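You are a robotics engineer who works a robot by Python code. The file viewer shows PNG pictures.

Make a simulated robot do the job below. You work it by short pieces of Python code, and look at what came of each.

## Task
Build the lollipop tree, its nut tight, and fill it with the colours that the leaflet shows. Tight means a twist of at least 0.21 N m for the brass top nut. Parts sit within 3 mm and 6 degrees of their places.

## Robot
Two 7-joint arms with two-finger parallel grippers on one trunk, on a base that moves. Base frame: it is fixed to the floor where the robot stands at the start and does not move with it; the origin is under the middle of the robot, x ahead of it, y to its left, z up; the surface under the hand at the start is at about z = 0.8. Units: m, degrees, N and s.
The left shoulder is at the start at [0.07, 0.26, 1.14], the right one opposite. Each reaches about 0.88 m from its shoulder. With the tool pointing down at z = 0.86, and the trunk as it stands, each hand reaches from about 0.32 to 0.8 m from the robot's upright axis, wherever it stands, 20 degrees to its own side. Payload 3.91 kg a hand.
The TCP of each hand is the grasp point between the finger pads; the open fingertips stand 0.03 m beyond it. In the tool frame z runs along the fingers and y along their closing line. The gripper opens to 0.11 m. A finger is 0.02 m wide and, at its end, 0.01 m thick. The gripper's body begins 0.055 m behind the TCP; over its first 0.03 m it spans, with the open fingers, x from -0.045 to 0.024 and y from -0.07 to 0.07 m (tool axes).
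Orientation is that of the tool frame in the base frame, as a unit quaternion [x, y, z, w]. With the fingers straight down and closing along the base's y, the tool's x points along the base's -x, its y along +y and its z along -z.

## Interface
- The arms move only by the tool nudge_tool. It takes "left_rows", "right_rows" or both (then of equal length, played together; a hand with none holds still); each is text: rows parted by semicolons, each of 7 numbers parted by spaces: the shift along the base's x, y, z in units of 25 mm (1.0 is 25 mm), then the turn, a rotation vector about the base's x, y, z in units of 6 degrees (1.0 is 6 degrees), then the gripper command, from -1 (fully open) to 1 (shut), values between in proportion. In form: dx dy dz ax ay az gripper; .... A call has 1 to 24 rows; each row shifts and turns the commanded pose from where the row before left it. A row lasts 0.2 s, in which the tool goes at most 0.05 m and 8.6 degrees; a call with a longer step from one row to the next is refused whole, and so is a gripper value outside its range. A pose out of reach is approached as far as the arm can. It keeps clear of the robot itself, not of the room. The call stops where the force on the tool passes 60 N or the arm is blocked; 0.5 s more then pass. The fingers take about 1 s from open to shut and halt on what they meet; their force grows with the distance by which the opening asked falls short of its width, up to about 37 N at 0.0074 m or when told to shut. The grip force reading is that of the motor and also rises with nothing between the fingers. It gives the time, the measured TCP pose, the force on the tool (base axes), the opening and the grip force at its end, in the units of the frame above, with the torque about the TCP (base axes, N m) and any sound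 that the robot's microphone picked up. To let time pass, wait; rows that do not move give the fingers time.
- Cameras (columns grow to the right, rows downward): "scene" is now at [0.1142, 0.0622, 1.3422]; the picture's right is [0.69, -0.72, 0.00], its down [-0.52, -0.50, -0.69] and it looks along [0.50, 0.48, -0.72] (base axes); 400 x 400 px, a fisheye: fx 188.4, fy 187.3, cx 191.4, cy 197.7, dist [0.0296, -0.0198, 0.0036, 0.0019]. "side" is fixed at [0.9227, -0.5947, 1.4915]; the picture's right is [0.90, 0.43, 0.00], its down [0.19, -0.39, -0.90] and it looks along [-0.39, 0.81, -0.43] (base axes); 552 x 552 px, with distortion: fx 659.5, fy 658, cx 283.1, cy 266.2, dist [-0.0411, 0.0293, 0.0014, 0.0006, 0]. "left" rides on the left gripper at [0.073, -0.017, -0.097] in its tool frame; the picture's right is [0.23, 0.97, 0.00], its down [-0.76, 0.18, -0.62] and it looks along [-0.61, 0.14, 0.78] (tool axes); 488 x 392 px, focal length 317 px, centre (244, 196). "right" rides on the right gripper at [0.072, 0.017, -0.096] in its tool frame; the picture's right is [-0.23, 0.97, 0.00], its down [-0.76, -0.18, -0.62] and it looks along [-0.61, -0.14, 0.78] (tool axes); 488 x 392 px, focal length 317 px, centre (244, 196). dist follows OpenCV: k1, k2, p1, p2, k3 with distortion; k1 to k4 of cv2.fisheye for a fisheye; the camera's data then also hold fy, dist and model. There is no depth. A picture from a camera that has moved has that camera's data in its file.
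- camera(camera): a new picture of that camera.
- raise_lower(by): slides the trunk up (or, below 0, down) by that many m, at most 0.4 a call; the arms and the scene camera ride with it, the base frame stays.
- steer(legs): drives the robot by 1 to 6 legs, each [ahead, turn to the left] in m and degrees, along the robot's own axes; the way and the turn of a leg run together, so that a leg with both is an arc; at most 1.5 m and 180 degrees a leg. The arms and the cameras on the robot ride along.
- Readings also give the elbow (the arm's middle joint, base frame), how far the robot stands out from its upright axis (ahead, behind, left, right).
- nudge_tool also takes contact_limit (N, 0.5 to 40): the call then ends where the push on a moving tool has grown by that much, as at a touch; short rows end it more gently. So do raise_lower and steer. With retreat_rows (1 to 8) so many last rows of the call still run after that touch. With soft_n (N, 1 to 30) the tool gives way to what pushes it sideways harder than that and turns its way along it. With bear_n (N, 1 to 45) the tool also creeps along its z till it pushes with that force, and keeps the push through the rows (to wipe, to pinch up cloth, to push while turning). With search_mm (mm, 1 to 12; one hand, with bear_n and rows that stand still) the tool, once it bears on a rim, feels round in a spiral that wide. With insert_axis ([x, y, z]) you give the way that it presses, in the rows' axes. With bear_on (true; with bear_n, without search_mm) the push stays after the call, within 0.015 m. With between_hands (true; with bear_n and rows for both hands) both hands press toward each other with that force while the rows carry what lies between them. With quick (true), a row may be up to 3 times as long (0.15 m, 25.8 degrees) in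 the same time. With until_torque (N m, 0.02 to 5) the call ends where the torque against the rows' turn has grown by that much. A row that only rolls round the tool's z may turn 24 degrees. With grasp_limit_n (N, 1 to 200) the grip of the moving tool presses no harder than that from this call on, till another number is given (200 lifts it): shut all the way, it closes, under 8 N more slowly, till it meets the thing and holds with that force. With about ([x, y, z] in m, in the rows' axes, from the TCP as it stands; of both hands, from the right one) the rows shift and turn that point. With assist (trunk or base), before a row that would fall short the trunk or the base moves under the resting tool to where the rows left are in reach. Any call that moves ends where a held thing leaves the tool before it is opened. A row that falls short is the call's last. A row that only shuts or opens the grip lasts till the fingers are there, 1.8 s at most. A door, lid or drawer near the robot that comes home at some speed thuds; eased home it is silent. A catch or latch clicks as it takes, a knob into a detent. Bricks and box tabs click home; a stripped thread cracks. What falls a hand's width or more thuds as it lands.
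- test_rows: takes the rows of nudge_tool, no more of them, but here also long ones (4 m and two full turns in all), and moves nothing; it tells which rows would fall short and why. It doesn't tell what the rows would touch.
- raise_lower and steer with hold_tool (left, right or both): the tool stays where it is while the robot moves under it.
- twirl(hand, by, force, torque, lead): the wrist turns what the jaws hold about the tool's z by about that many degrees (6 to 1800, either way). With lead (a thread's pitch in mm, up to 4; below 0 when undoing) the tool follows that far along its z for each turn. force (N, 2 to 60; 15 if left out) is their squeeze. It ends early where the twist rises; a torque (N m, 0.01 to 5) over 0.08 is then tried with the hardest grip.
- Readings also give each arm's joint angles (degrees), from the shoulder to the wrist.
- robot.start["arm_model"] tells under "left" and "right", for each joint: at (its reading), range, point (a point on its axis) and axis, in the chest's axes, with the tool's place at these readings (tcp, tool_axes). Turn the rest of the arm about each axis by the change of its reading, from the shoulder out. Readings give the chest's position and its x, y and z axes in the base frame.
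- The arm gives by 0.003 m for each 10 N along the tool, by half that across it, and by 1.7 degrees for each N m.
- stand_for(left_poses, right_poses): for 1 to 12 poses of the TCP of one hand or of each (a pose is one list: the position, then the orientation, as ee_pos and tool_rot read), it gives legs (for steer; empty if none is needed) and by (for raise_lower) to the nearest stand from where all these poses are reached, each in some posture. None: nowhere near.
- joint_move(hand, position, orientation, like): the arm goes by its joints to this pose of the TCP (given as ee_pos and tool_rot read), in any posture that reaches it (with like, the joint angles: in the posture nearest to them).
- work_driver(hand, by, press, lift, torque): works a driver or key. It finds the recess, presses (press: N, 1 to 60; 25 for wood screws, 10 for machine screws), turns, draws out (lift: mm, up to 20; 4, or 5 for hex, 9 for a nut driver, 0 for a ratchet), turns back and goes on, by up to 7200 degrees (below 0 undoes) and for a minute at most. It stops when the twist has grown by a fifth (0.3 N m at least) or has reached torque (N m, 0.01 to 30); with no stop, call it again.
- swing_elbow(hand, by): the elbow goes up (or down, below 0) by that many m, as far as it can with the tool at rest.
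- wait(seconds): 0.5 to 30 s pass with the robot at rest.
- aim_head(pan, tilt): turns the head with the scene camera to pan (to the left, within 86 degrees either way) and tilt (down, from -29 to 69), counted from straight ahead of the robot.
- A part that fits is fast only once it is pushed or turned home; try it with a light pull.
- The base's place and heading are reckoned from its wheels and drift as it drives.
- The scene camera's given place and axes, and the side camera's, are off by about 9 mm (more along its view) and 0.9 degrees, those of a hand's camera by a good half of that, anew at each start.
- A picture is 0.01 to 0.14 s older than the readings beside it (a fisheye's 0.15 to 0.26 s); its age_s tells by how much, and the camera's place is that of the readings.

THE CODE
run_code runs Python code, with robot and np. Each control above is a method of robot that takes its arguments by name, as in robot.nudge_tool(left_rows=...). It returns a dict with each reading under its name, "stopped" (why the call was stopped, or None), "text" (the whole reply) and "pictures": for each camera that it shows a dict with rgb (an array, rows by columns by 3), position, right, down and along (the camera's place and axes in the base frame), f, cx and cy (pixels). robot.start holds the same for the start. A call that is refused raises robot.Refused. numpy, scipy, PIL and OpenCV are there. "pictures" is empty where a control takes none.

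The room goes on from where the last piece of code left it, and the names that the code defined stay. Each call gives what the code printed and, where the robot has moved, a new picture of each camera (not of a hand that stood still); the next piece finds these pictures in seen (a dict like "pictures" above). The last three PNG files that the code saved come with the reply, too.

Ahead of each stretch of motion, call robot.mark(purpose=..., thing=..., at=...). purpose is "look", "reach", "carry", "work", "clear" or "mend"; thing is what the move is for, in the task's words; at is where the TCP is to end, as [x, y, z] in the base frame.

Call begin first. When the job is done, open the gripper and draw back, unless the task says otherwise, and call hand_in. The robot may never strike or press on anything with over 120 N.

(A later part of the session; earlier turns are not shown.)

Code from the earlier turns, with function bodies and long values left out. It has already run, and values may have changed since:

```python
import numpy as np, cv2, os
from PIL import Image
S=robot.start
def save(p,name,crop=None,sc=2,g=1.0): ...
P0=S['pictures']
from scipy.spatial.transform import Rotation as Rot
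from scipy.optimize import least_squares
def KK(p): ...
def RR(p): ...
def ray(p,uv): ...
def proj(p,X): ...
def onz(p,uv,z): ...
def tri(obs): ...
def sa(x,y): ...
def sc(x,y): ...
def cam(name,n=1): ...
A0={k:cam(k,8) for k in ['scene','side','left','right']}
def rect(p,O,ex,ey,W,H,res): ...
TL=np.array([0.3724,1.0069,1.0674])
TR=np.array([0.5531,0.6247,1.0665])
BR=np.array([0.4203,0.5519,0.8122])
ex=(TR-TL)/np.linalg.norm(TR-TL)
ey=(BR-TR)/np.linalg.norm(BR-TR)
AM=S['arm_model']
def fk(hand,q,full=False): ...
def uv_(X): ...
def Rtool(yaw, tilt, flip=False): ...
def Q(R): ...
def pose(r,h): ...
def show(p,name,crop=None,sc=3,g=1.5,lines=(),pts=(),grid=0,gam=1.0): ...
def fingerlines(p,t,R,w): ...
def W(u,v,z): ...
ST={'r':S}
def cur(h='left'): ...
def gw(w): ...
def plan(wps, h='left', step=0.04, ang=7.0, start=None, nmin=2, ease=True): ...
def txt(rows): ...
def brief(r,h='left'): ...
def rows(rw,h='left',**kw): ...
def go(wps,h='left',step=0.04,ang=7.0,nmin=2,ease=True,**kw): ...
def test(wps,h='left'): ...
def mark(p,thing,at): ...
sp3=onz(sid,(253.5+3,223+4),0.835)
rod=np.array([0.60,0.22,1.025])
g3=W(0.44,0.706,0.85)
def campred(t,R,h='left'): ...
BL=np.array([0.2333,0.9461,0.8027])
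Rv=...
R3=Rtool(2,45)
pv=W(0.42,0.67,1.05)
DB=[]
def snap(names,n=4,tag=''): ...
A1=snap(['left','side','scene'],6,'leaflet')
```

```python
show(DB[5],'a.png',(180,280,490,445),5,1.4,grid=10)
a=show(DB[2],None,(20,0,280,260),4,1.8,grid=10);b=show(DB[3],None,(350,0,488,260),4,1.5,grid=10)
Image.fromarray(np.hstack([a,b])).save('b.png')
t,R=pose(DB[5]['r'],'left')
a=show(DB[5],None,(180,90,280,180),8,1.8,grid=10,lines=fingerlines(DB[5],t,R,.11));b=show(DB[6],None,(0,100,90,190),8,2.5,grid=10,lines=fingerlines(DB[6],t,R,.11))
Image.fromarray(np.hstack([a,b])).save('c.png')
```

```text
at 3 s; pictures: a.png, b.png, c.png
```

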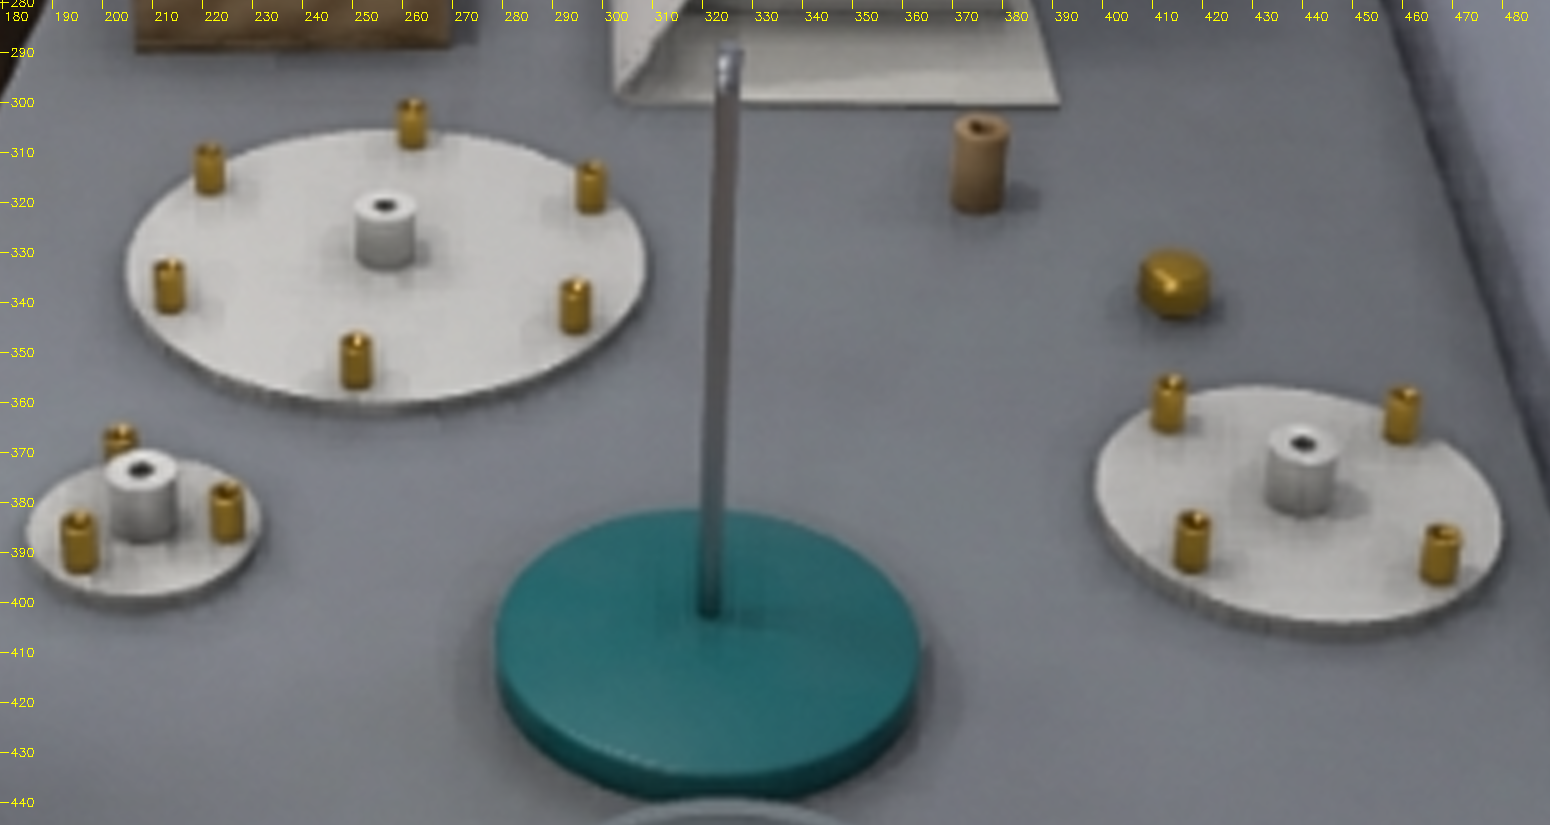

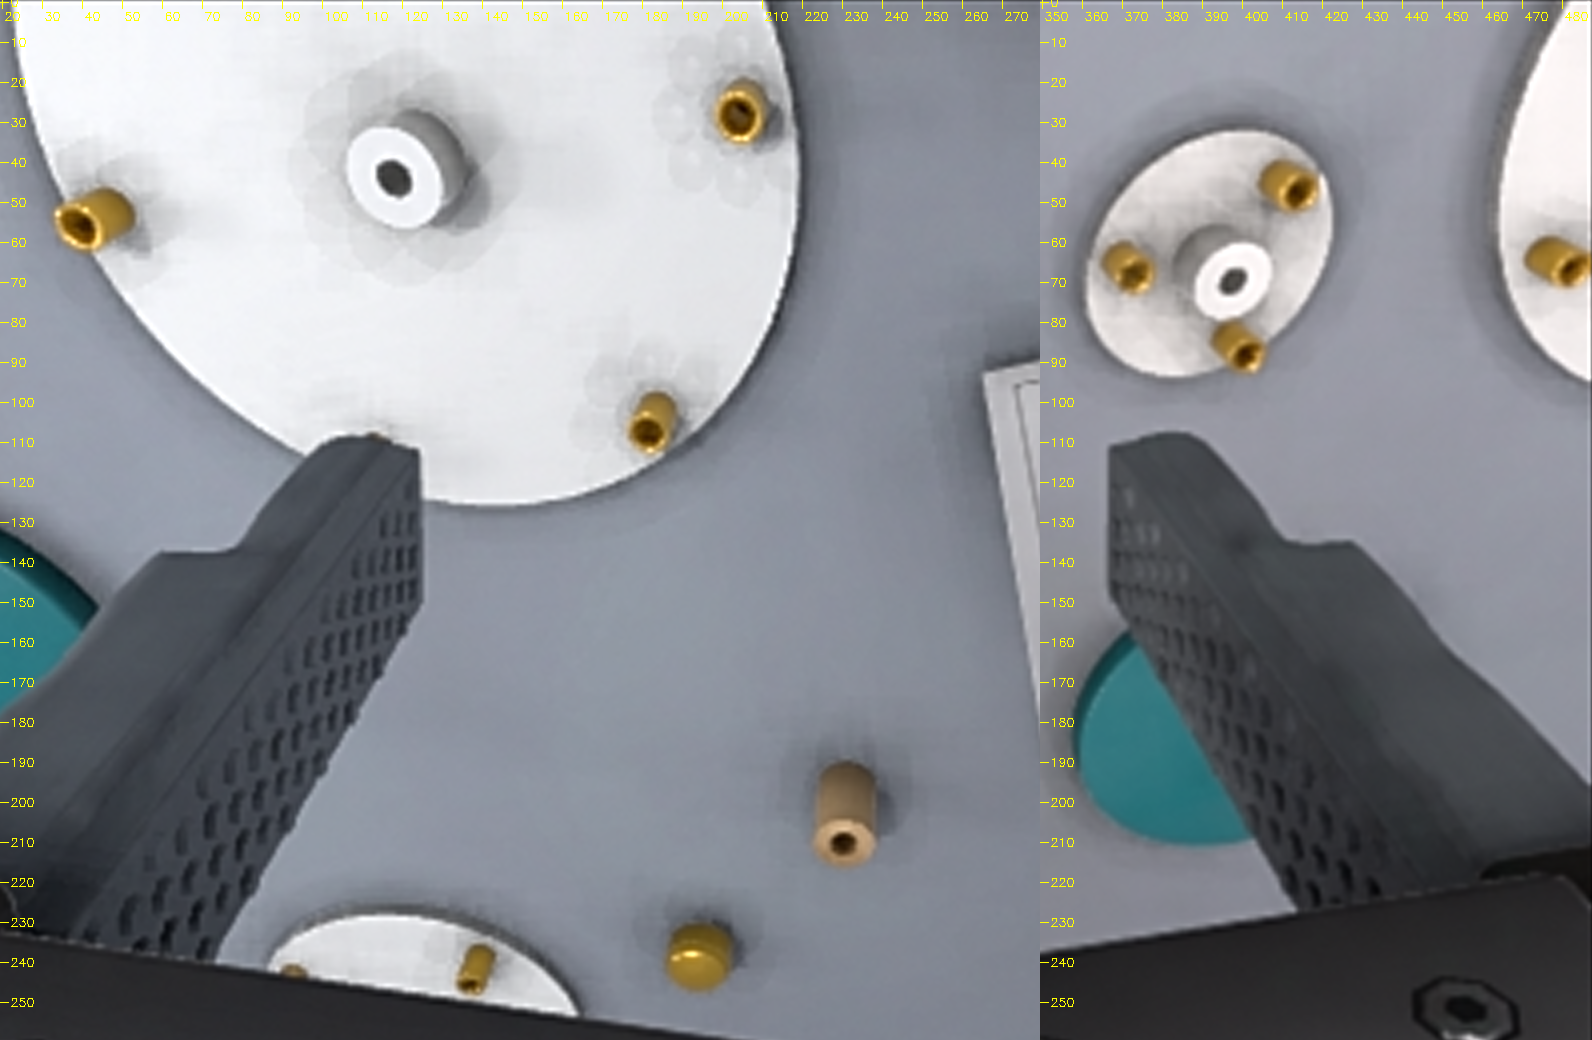

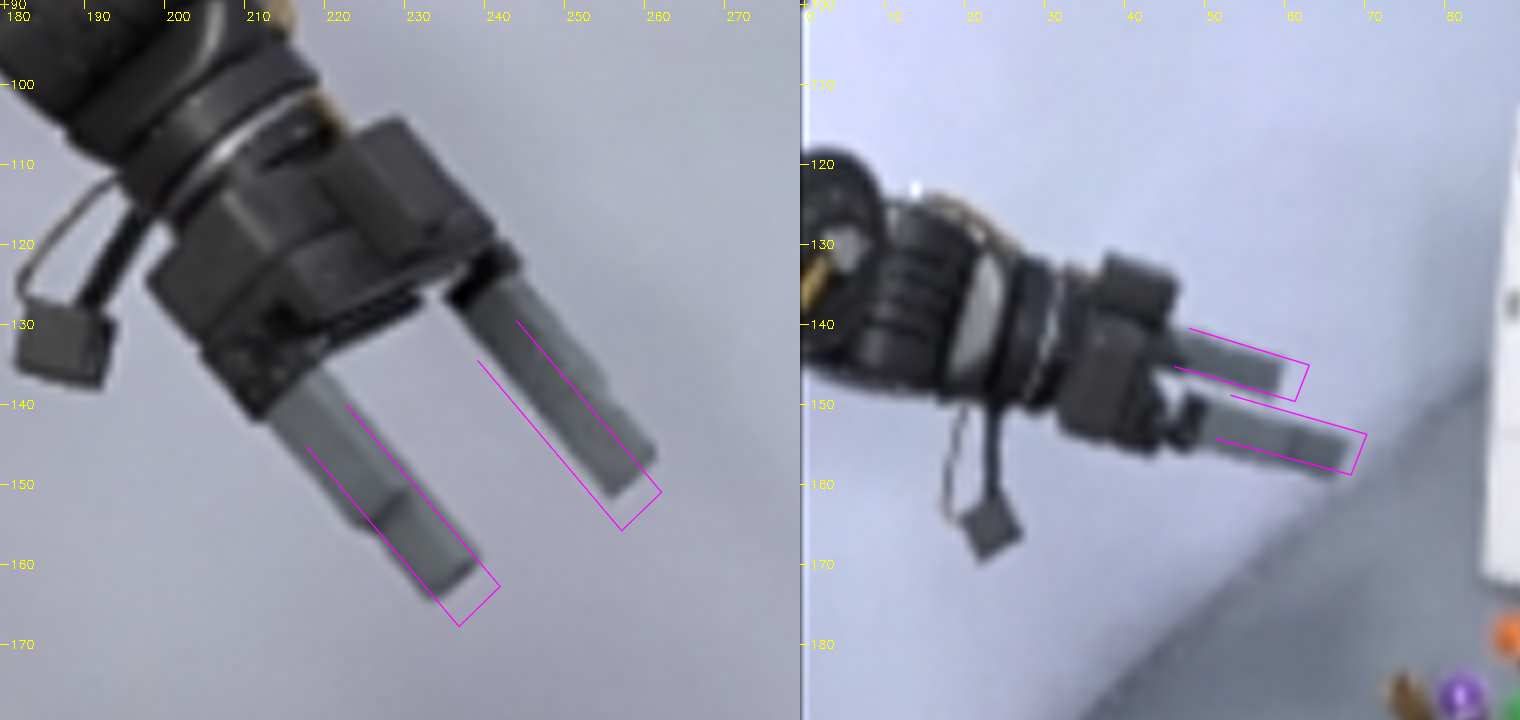

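```python
OBS=[] # (pic id, point name, uv, sigma)
def zo(crop,sc,off=0): return lambda x,y:(crop[0]-.5+(x-off+.5)/sc,crop[1]-.5+(y+.5)/sc)
def add(i,f,d,s=0.4):
    for k,v in d.items(): OBS.append((i,k,np.array(f(*v)),s))
add(5,zo((180,280),5),dict(bh=(385,206),ba=(412,105),bb=(592,168),bc=(576,286),bd=(357,340),be=(170,267),bf=(209,151),sh=(141,470),s1=(121,431),s2=(227,490),s3=(79,519),mh=(1303,444),m1=(1171,382),m2=(1404,394),m3=(1444,531),m4=(1195,518),sp1=(982,127),nut=(1175,283),rodt=(731,48),rodb=(709,612),foot=(1059,104)),0.3)
add(6,zo((140,150),10),dict(bh=(393,593),bb=(376,430),bc=(592,487),bd=(634,680),be=(421,812),bf=(180,722),ba=(172,532),sh=(845,900),s2=(877,833),s3=(902,978),s1=(751,912),mh=(966,159),m2=(897,101),m3=(1068,143),m4=(1034,245),m1=(856,198),sp1=(460,163),nut=(670,159),rodt=(1245,95),rodb=(1113,538),foot=(341,129)),0.35)
add(2,zo((20,0),4),dict(bh=(394,178),bd=(79,226),ba=(739,118),bb=(647,432),sp1=(843,843),nut=(699,957),m1=(472,986)),0.4)
add(3,zo((350,0),4,1040),dict(sh=(1233,281),s1=(1297,191),s3=(1133,274),s2=(1245,356),bd=(1572,270)),0.4)
add(4,lambda x,y:(487-((x+.5)/3-.5),391-((y+.5)/3-.5)),dict(mh=(1358,893),m2=(1267,874),m3=(1361,881),m1=(1356,929),m4=(1455,935),TR=(1178,540),fc=(1054,1091),f120=(1015,1018),f60=(1078,1017),f180=(987,1093),f0=(1118,1088)),0.6)
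add(2,zo((250,30),4),dict(fc=(475,296),f0=(362,320),f60=(442,388),f120=(559,364),f180=(590,273),f300=(397,234)),0.4)
add(6,zo((60,160),14),dict(fc=(1052,192),f180=(972,173),f60=(1103,117),f300=(1085,282),sp3=(212,357)),0.4)
add(0,sa,dict(TR=(465,104),TL=(161,93)),0.5);add(1,sc,dict(TR=(635,198),TL=(573,38)),0.5)
Lsc=[[(741,642),(835,507),(926,378)],[(596,605),(692,474),(779,349)],[(454,567),(561,440),(655,318)],[(333,529),(434,406),(533,294)],[(222,495),(318,380),(415,272)]]
Lsi=[[(247,587),(508,583),(770,580)],[(260,480),(515,478),(770,475)],[(277,383),(521,382),(775,380)],[(290,291),(529,292),(769,289)],[(303,207),(535,205),(770,197)]]
for i in range(5):
    for j in range(3):
        add(6,zo((60,160),14),{'L%d%d'%(i,j):Lsc[i][j]},0.3);add(5,zo((195,205),12),{'L%d%d'%(i,j):Lsi[i][j]},0.3)
add(5,zo((195,205),12),dict(sp3=(708,212)),0.6)
# finger tip corners: name @hand,sy,sx
add(5,zo((180,90),8),{'@left,1,1':(611,499),'@left,1,-1':(657,455)},0.5)
add(1,zo((0,50),4.5),{'@left,1,1':(1264,603),'@left,1,-1':(1308,606),'@right,1,1':(425,830),'@right,1,-1':(482,836)},0.6)
add(6,zo((0,100),8,800),{'@left,1,-1':(1283,364),'@left,1,1':(1276,396)},0.6)
add(2,zo((20,0),4),{'@left,-1,1':(419,450),'@left,-1,-1':(424,601)},0.7)
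add(2,zo((0,80),3),{'@left,1,1':(1093,243),'@left,1,-1':(1046,327)},0.7)
add(3,zo((350,0),4,1040),{'@right,1,1':(1110,448),'@right,1,-1':(1110,597)},0.7)
add(3,zo((0,80),3),{'@right,-1,1':(419,240),'@right,-1,-1':(465,327)},0.7)
CAL={k:np.zeros(6) for k in ['scene','side','left','right']};PT={};NZ={};FG=np.array([0.009,0.03])
def restkey(p): return p['r']['clock']
def fixp(p,c=None,nz=None):
    c=CAL[p['name']] if c is None else c
    if nz is None: nz=NZ.get((p['name'],restkey(p)),np.zeros(6))
    R=RR(p);R2=Rot.from_rotvec(c[3:]).as_matrix()@R;pos=p['position']+R.T@c[:3]
    if p['name'] in('left','right'):
        t=np.array(p['r'][p['name']+'_ee_pos']);N=Rot.from_rotvec(nz[3:]).as_matrix();pos=t+nz[:3]+N@(pos-t);R2=R2@N.T
    elif p['name']=='scene':
        N=Rot.from_rotvec(nz[3:]).as_matrix();pos=pos+nz[:3];R2=R2@N.T
    q=dict(p);q.update(position=pos,right=R2[0],down=R2[1],along=R2[2]);return q
def BA(verbose=True,extra=None):
    global FG
    names=sorted({o[1] for o in OBS if o[1][0]!='@'})
    names=[n for n in names if sum(o[1]==n for o in OBS)>=2]
    for n in names:
        if n not in PT: PT[n]=tri([(fixp(DB[o[0]]),o[2]) for o in OBS if o[1]==n])[0]
    keys=set()
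    for i,n,_,_ in OBS:
        if DB[i]['name']!='side': keys.add((DB[i]['name'],restkey(DB[i])))
        if n[0]=='@': keys.add((n[1:].split(',')[0],restkey(DB[i])))
    keys=sorted(keys);cams=list(CAL)
    x0=np.r_[np.concatenate([CAL[k] for k in cams]),np.concatenate([NZ.get(k,np.zeros(6)) for k in keys]),FG,np.concatenate([PT[n] for n in names])]
    byp={}
    for o in OBS:
        if o[1][0]=='@' or o[1] in names: byp.setdefault(o[0],[]).append(o)
    def un(x):
        C={k:x[6*i:6*i+6] for i,k in enumerate(cams)};o=24;N={k:x[o+6*i:o+6*i+6] for i,k in enumerate(keys)};o+=6*len(keys)
        return C,N,x[o:o+2],dict(zip(names,x[o+2:].reshape(-1,3)))
    def res(x,det=False):
        C,N,fg,P=un(x);out=[];D=[]
        for i,os_ in byp.items():
            p=DB[i];q=fixp(p,C[p['name']],N.get((p['name'],restkey(p)),np.zeros(6)));X=[]
            for _,n,_,_ in os_:
                if n[0]=='@':
                    h,sy,sx=n[1:].split(',');t,R=pose(p['r'],h);nz=N[(h,restkey(p))]
                    X.append(t+nz[:3]+Rot.from_rotvec(nz[3:]).as_matrix()@R@[int(sx)*fg[0],int(sy)*p['r'][h+'_grip_width']/2,fg[1]])
                else: X.append(P[n])
            e=proj(q,np.array(X))-np.array([o[2] for o in os_]);out.append((e/np.array([o[3] for o in os_])[:,None]).ravel())
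            if det: D+=[(i,o[1],ee.round(1)) for o,ee in zip(os_,e) if np.abs(ee).max()>2.2*o[3]]
        for k in cams:
            s=1 if k in('scene','side') else 0.6
            out.append(C[k]/(s*np.array([.006,.006,.009,.01,.01,.01])))
        for k in keys: out.append(N[k]/np.array([.0007]*3+[.0015]*3))
        out.append((fg-[0.0095,0.03])/[.001,.001])
        if extra: out.append(np.array(extra(P)))
        return D if det else np.concatenate(out)
    s=least_squares(res,x0,x_scale=0.001,loss='soft_l1',f_scale=2,max_nfev=25)
    C,N,FG,P=un(s.x);CAL.update(C);NZ.update(N);PT.update(P)
    if verbose:
        print('rms',np.sqrt(np.mean(s.fun**2)),'FG',FG);print(res(s.x,True))
        for k in cams: print(k,C[k][:3]*1000,np.degrees(C[k][3:]))
        for k in keys: print(k,N[k][:3]*1000,np.degrees(N[k][3:]))
def ext(P):
    g=[['bh','sh','mh'],['ba','bb','bc','bd','be','bf','s1','s2','s3','m1','m2','m3','m4'],['sp1','sp3'],[k for k in P if k[0]=='L']]
    o=[]
    for G in g:
        z=np.array([P[k][2] for k in G if k in P]);o+=list((z-z.mean())/0.0004)
    return o+list((P['rodt']-P['rodb'])[:2]/0.0004)
import time;t0=time.time();BA(extra=ext);print(time.time()-t0)
for k,v in PT.items(): print(k,v,uv_(v)[:2])
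```

```text
rms 0.6414507948005871 FG [0.0095 0.0298]
[(5, '@left,1,-1', array([-1.2,  1.2])), (2, '@left,1,-1', array([-1.4,  2.2])), (1, '@right,1,-1', array([-1.9,  0.2]))]
scene [2.0621 3.1763 1.5918] [-0.0144 -0.7387 -0.2437]
side [-1.0555  4.8275 -0.4614] [ 0.1404 -0.2122  0.3593]
left [ 0.4088  0.7317 -0.9619] [-0.6501  0.7981 -0.3704]
right [ -3.7216   1.8875 -12.2867] [-0.1653 -0.0222  0.0856]
('left', 0.0) [-0.3635  0.4195  1.0005] [ 0.0504 -0.0067 -0.0346]
('left', 2.6) [-0.1701 -0.8483 -0.2217] [-0.0801  0.0422 -0.0602]
('right', 0.0) [ 0.5585  0.4086 -0.5421] [ 0.0124  0.0041 -0.0097]
('scene', 0.0) [ 0.1442 -0.1363 -0.0199] [-0.0073 -0.0055 -0.0386]
('scene', 2.6) [-0.1419  0.0996 -0.0159] [0.0029 0.0008 0.0244]
5.0751965045928955
L00 [0.2217 0.5244 0.8815] [0.3949 0.4101]
L01 [0.2636 0.5471 0.8815] [0.4422 0.4163]
L02 [0.3062 0.5697 0.8816] [0.49   0.4221]
L10 [0.1998 0.5655 0.8816] [0.3892 0.4563]
L11 [0.242  0.5882 0.8816] [0.4367 0.4624]
L12 [0.2838 0.6121 0.8815] [0.4843 0.4697]
L20 [0.1777 0.6082 0.8814] [0.3838 0.5041]
L21 [0.2208 0.6286 0.8816] [0.4314 0.5077]
L22 [0.2641 0.6523 0.8816] [0.4803 0.5143]
L30 [0.1566 0.6489 0.8815] [0.3788 0.5497]
L31 [0.1993 0.6704 0.8816] [0.4263 0.5544]
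L32 [0.242  0.6921 0.8817] [0.4739 0.5594]
L40 [0.1359 0.6889 0.8815] [0.3738 0.5945]
L41 [0.1775 0.7115 0.8815] [0.4207 0.6006]
L42 [0.2197 0.7348 0.8817] [0.4684 0.6072]
TL [0.3827 0.9875 1.0652] [0.7112 0.7847]
TR [0.5604 0.6105 1.0647] [0.7419 0.3692]
ba [0.3665 0.4689 0.8258] [0.5102 0.3064]
bb [0.4548 0.4539 0.8258] [0.5873 0.2608]
bc [0.4868 0.3701 0.8259] [0.5871 0.171 ]
bd [0.4302 0.3007 0.8257] [0.5094 0.1265]
be [0.3423 0.3139 0.8258] [0.4321 0.1704]
bf [0.3102 0.3978 0.8258] [0.4322 0.2602]
bh [0.3984 0.3846 0.8303] [0.5098 0.2162]
f0 [0.4102 0.6285 0.8461] [0.6082 0.4398]
f120 [0.4025 0.6747 0.8692] [0.6175 0.4856]
f180 [0.3845 0.683  0.8463] [0.6037 0.4999]
f300 [0.3922 0.6374 0.8221] [0.5946 0.4545]
f60 [0.4156 0.6478 0.8688] [0.6202 0.4559]
fc [0.3971 0.6558 0.8461] [0.6058 0.4699]
foot [0.597  0.6283 0.8046] [0.7825 0.3727]
m1 [0.7062 0.4063 0.8257] [0.8049 0.1262]
m2 [0.7838 0.4358 0.8258] [0.8879 0.126 ]
m3 [0.814  0.3576 0.826 ] [0.888  0.0421]
m4 [0.7362 0.3291 0.8257] [0.8053 0.0434]
mh [0.76   0.3822 0.8304] [0.8465 0.0844]
nut [0.6842 0.495  0.8119] [0.8161 0.2169]
rodb [0.6066 0.2133 0.8223] [ 0.6428 -0.0183]
rodt [0.6065 0.2134 1.0295] [ 0.6427 -0.0181]
s1 [0.3846 0.211  0.8261] [0.4346 0.0591]
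s2 [0.4351 0.1985 0.8259] [0.4773 0.0294]
s3 [0.3988 0.1611 0.8259] [0.4301 0.0075]
sh [0.4062 0.1906 0.8304] [0.4475 0.0323]
sp1 [0.5895 0.5387 0.8359] [0.7434 0.2916]
sp3 [0.1588 0.821  0.8359] [0.4425 0.7096]
at 3 s; pictures: none, as the robot has not moved
```

```python
RNG=np.array(AM['left']['range'])
def ik(t,R,q0,h='left',chest=np.array([0.0005,0.001,1.14]),head=0,el_z=None,lim=True):
    Rb=Rot.from_euler('z',head,degrees=True).as_matrix();tt=Rb.T@(t-chest);RRt=Rb.T@R
    def f(q):
        p,Rt,pts,ax=fk(h,q,True)
        o=[(p-tt)*1000,Rot.from_matrix(Rt@RRt.T).as_rotvec()*300,(q-q0)*0.002]
        if el_z is not None: o.append([(pts[3][2]+chest[2]-el_z)*100])
        return np.concatenate(o)
    s=least_squares(f,np.clip(q0,RNG[:,0]+.1,RNG[:,1]-.1),bounds=(RNG[:,0],RNG[:,1]),max_nfev=60)
    p,Rt,pts,ax=fk(h,s.x,True)
    return s.x,np.linalg.norm(s.fun[:6]),pts@Rb.T+chest
rod=PT['rodt'].copy()
q0=np.array(S['left_joint angles'],float)
for yaw in (-30,-15,0,15):
  for z in (1.09,0.86):
    R=Rtool(yaw,45);t=np.array([rod[0],rod[1],z])-0.013*np.array([np.cos(np.radians(yaw)),np.sin(np.radians(yaw)),0])
    for ez in (1.4,1.25,1.1,0.95):
        q,e,pts=ik(t,R,np.array([30,60,-60,100,0,0,60.]),el_z=ez);print(yaw,z,q.round(),round(e,1),pts[3])
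```

```text
-30 1.09 [ 144.   34. -147.  116.  -20.   -3.  138.] 0.1 [0.2813 0.4579 1.3868]
-30 1.09 [114.  48. -94. 115. -60.  -8. 129.] 0.0 [0.325  0.5202 1.25  ]
-30 1.09 [ 91.  44. -58. 113. -84. -14. 125.] 1.0 [0.3609 0.5043 1.1623]
-30 1.09 [ 90.  44. -57. 113. -84. -14. 125.] 3.5 [0.3607 0.5049 1.1582]
-30 0.86 [ 111.   36. -147.  113.   -5.  -26.  120.] 1.8 [0.3769 0.4672 1.2276]
-30 0.86 [ 110.   36. -147.  113.   -5.  -27.  119.] 0.3 [0.3768 0.468  1.226 ]
-30 0.86 [ 82.  50. -98. 112. -35. -29. 107.] 0.0 [0.3359 0.5293 1.1   ]
-30 0.86 [ 46.  40. -39. 110. -68. -38.  94.] 0.0 [0.3046 0.4915 0.95  ]
-15 1.09 [ 144.   29. -142.  119.  -33.  -11.  158.] 0.0 [0.292  0.4268 1.4   ]
-15 1.09 [111.  42. -87. 117. -76. -18. 150.] 0.0 [0.3528 0.4896 1.25  ]
-15 1.09 [103.  41. -75. 117. -84. -20. 149.] 2.0 [0.3658 0.487  1.2156]
-15 1.09 [102.  41. -74. 117. -84. -20. 148.] 4.6 [0.3659 0.4884 1.2112]
-15 0.86 [ 112.   28. -147.  116.  -16.  -39.  144.] 1.8 [0.3974 0.424  1.243 ]
-15 0.86 [ 111.   28. -147.  116.  -16.  -40.  143.] 0.1 [0.3974 0.4253 1.2411]
-15 0.86 [ 83.  44. -98. 115. -47. -44. 129.] 0.0 [0.3596 0.5036 1.1   ]
-15 0.86 [ 49.  37. -43. 113. -77. -52. 116.] 0.0 [0.3243 0.4696 0.95  ]
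0 1.09 [ 125.   33. -108.  117.  -72.  -18.  172.] 6.9 [0.3504 0.4407 1.3229]
0 1.09 [116.  34. -93. 117. -84. -21. 172.] 3.2 [0.3701 0.446  1.2818]
0 1.09 [115.  34. -93. 117. -84. -21. 172.] 3.8 [0.3704 0.447  1.2797]
0 1.09 [115.  34. -93. 117. -84. -21. 172.] 5.1 [0.3708 0.4481 1.2774]
0 0.86 [ 110.   22. -141.  116.  -38.  -44.  172.] 6.2 [0.4154 0.3837 1.2403]
0 0.86 [ 106.   25. -134.  116.  -45.  -46.  172.] 1.4 [0.4153 0.398  1.2199]
0 0.86 [ 83.  35. -96. 114. -70. -52. 161.] 0.0 [0.3949 0.4539 1.1   ]
0 0.86 [ 66.  35. -69. 112. -84. -58. 153.] 2.8 [0.3742 0.4532 1.0183]
15 1.09 [  53.   14.  -31.  116.   14. -115.   27.] 56.1 [0.3815 0.3403 0.9375]
15 1.09 [  51.   12.  -27.  116.    9. -115.   28.] 55.5 [0.379  0.328  0.9294]
15 1.09 [  50.   10.  -24.  116.    4. -115.   29.] 55.2 [0.3768 0.3174 0.9232]
15 1.09 [  50.    9.  -21.  117.    1. -115.   30.] 55.1 [0.3748 0.3085 0.9183]
15 0.86 [  66.   28. -100.  111.   84. -108.   23.] 9.1 [0.3854 0.4134 0.9929]
15 0.86 [  64.   28.  -98.  111.   84. -107.   21.] 6.0 [0.382  0.4133 0.9859]
15 0.86 [  63.   28.  -96.  110.   84. -107.   19.] 2.8 [0.3785 0.4129 0.9786]
15 0.86 [  56.   29.  -85.  111.   74. -104.   20.] 0.0 [0.36   0.4162 0.95  ]
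at 3 s; pictures: none, as the robot has not moved
```

```python
def hd(y): return np.array([np.cos(np.radians(y)),np.sin(np.radians(y)),0])
s3=PT['sp3'].copy()
g3=np.array([s3[0],s3[1],0.840])-0.013*hd(2)
pre=g3-0.045*hd(2)+[0,0,0.022]
mark('reach','first spacer',g3)
r=go([(pre+[-0.005,0,0.06],R3,gw(0.06)),(pre,R3,gw(0.05))])
A=snap(['left','side','scene'],4,'pre sp3')
def circ(c,r,n=40,ax=None):
    a=np.linspace(0,2*np.pi,n+1);L=np.c_[np.cos(a),np.sin(a),0*a]*r
    if ax is not None: L=L@Rot.align_vectors([ax],[[0,0,1]])[0].as_matrix().T
    return c+L
def cyl(q,top,r,h,ax=np.array([0,0,1.])):
    top=np.array(top);bot=top-h*ax;d=np.cross(ax,top-q['position']);d/=np.linalg.norm(d)
    return [proj(q,circ(top,r,ax=ax)),proj(q,circ(bot,r,ax=ax))]+[proj(q,[top+s*r*d,bot+s*r*d]) for s in(-1,1)]
q=fixp(A['left']);t,R=cur()
show(q,'a.png',(60,20,428,280),4,2.2,cyl(q,s3,.01,.036)+fingerlines(q,t,R,r['left_grip_width']),grid=10)
q=fixp(A['side']);show(q,'b.png',(150,150,300,290),8,1.8,cyl(q,s3,.01,.036)+fingerlines(q,t,R,r['left_grip_width']),grid=10)
```

```text
t=4.8 left stop: None pos [0.103  0.8193 0.8593] uv [0.3898 0.728 ] F [-0.1, -0.1, 0.4] T [-0.01, 0.0, -0.01] w 0.05 gf 0.1 q [90.3, 129.1, -109.3, 72.9, -38.5, 39.2, 50.5] el [-0.148, 0.5705, 1.1268] chest [0.0005, 0.0019, 1.1397]
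    ["left joints allow a turn about the tool's z of: [290.0, -150.0]"]
    err mm [ 2.1499  0.2905 -2.7   ] deg [-0.3007 -0.1833  0.2312]
ids {'left': 7, 'side': 8, 'scene': 9}
at 5 s; pictures: scene, left, side, a.png, b.png
```

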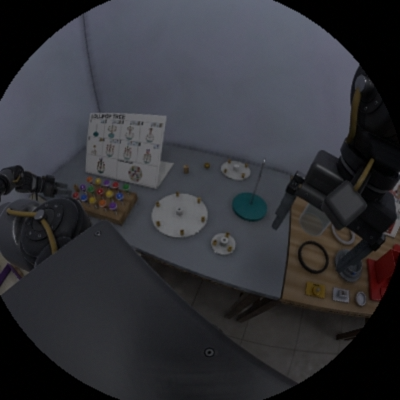

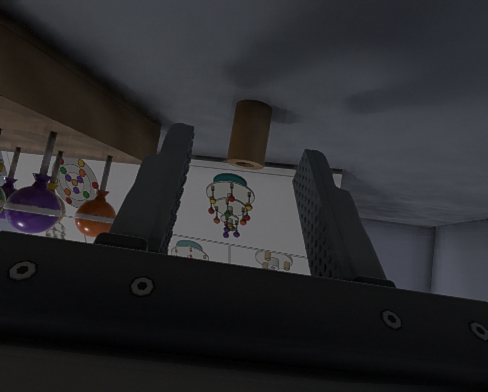

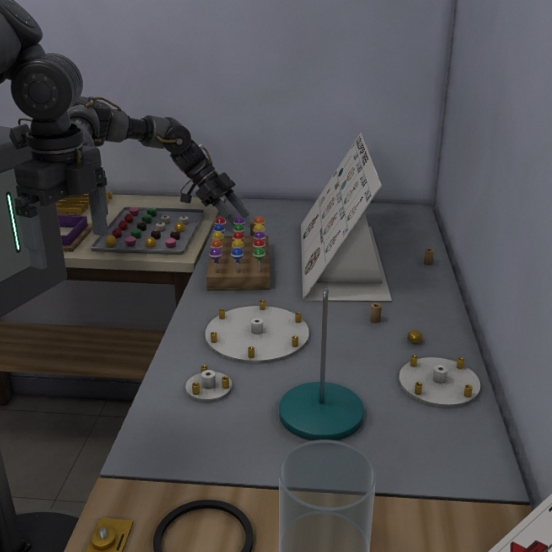

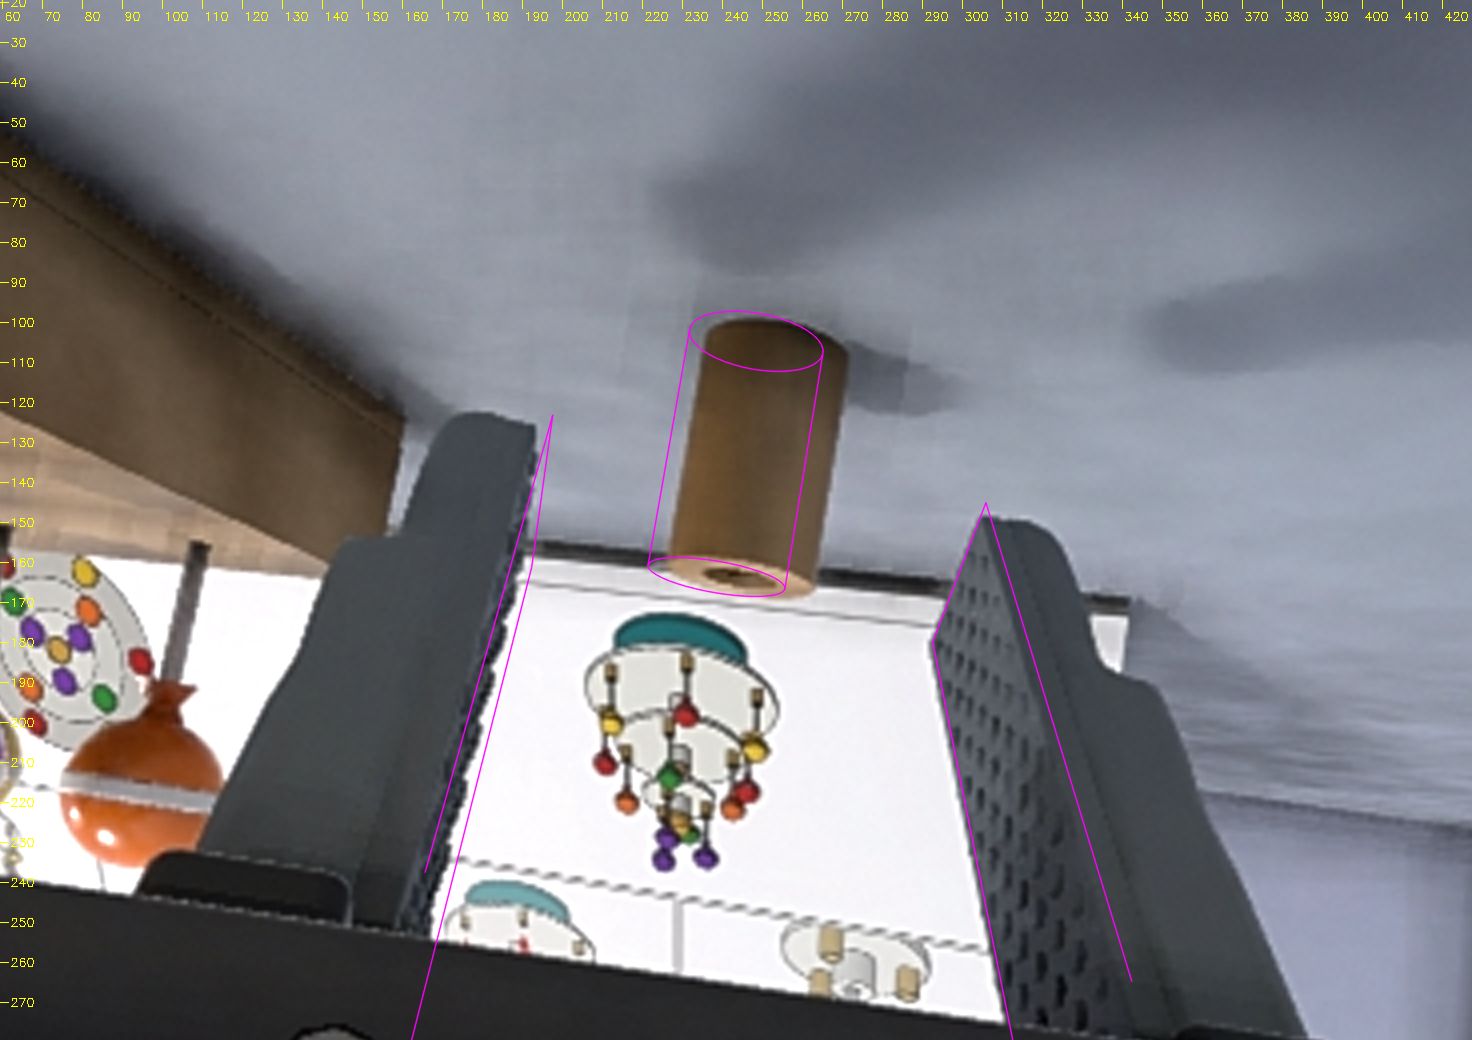

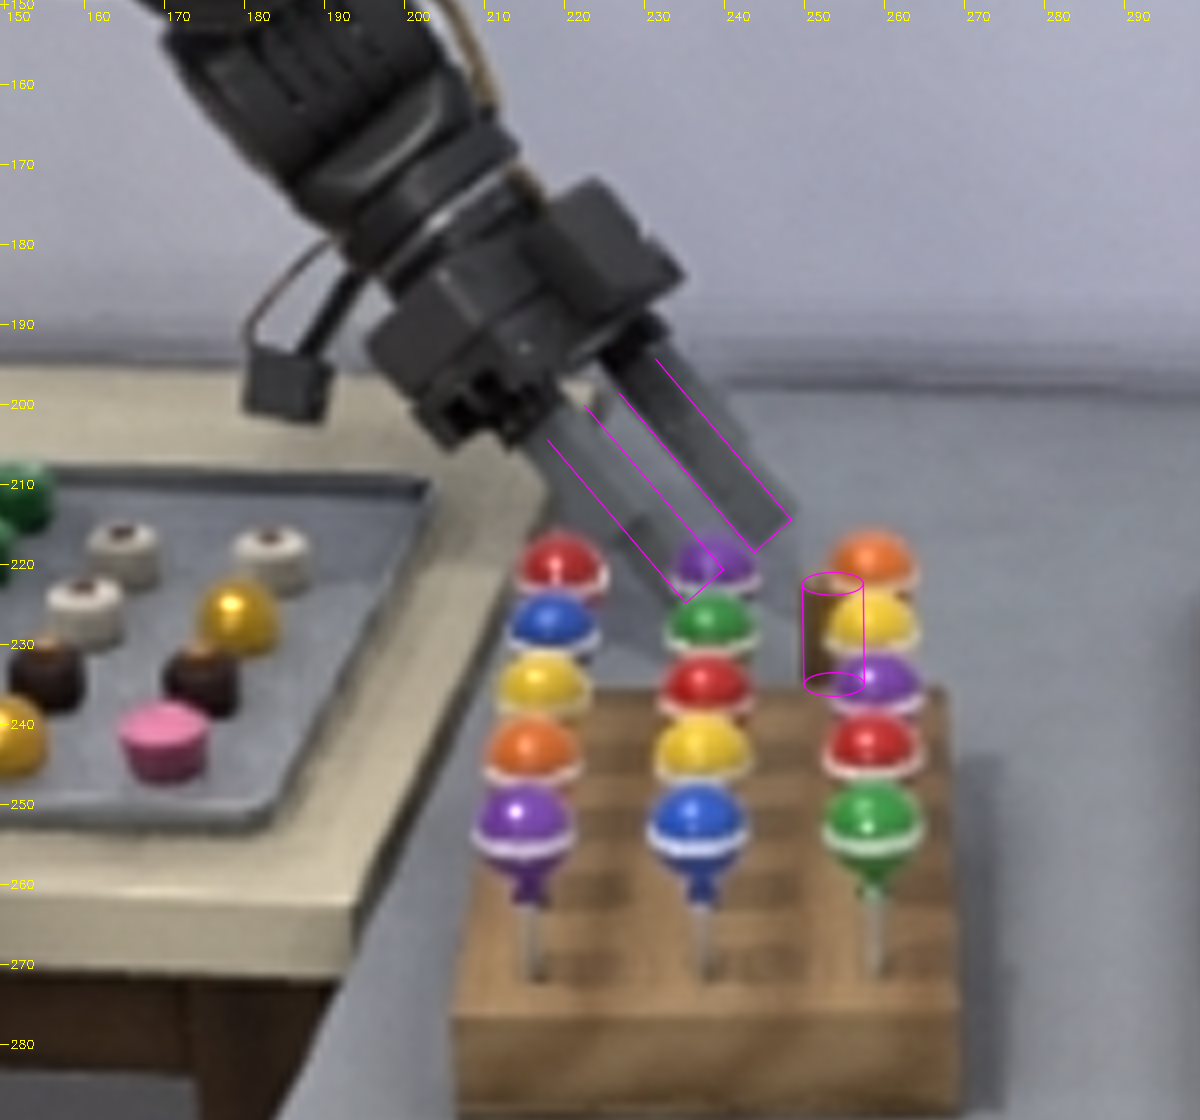

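```python
a=show(DB[7],None,(0,100,200,260),5,2.6,grid=10);b=show(DB[7],None,(270,130,390,290),5,3.5,grid=10)
Image.fromarray(np.hstack([a,b])).save('a.png')
a=show(DB[4],None,(40,90,160,210),6,3,grid=10);b=show(DB[4],None,(330,130,450,250),6,3,grid=10)
Image.fromarray(np.hstack([a,b])).save('b.png')
a=show(DB[7],None,(0,250,170,310),8,4,grid=10);b=show(DB[7],None,(318,290,488,350),8,4,grid=10)
Image.fromarray(np.vstack([a,b])).save('c.png')
```

```text
at 5 s; pictures: a.png, b.png, c.png
```

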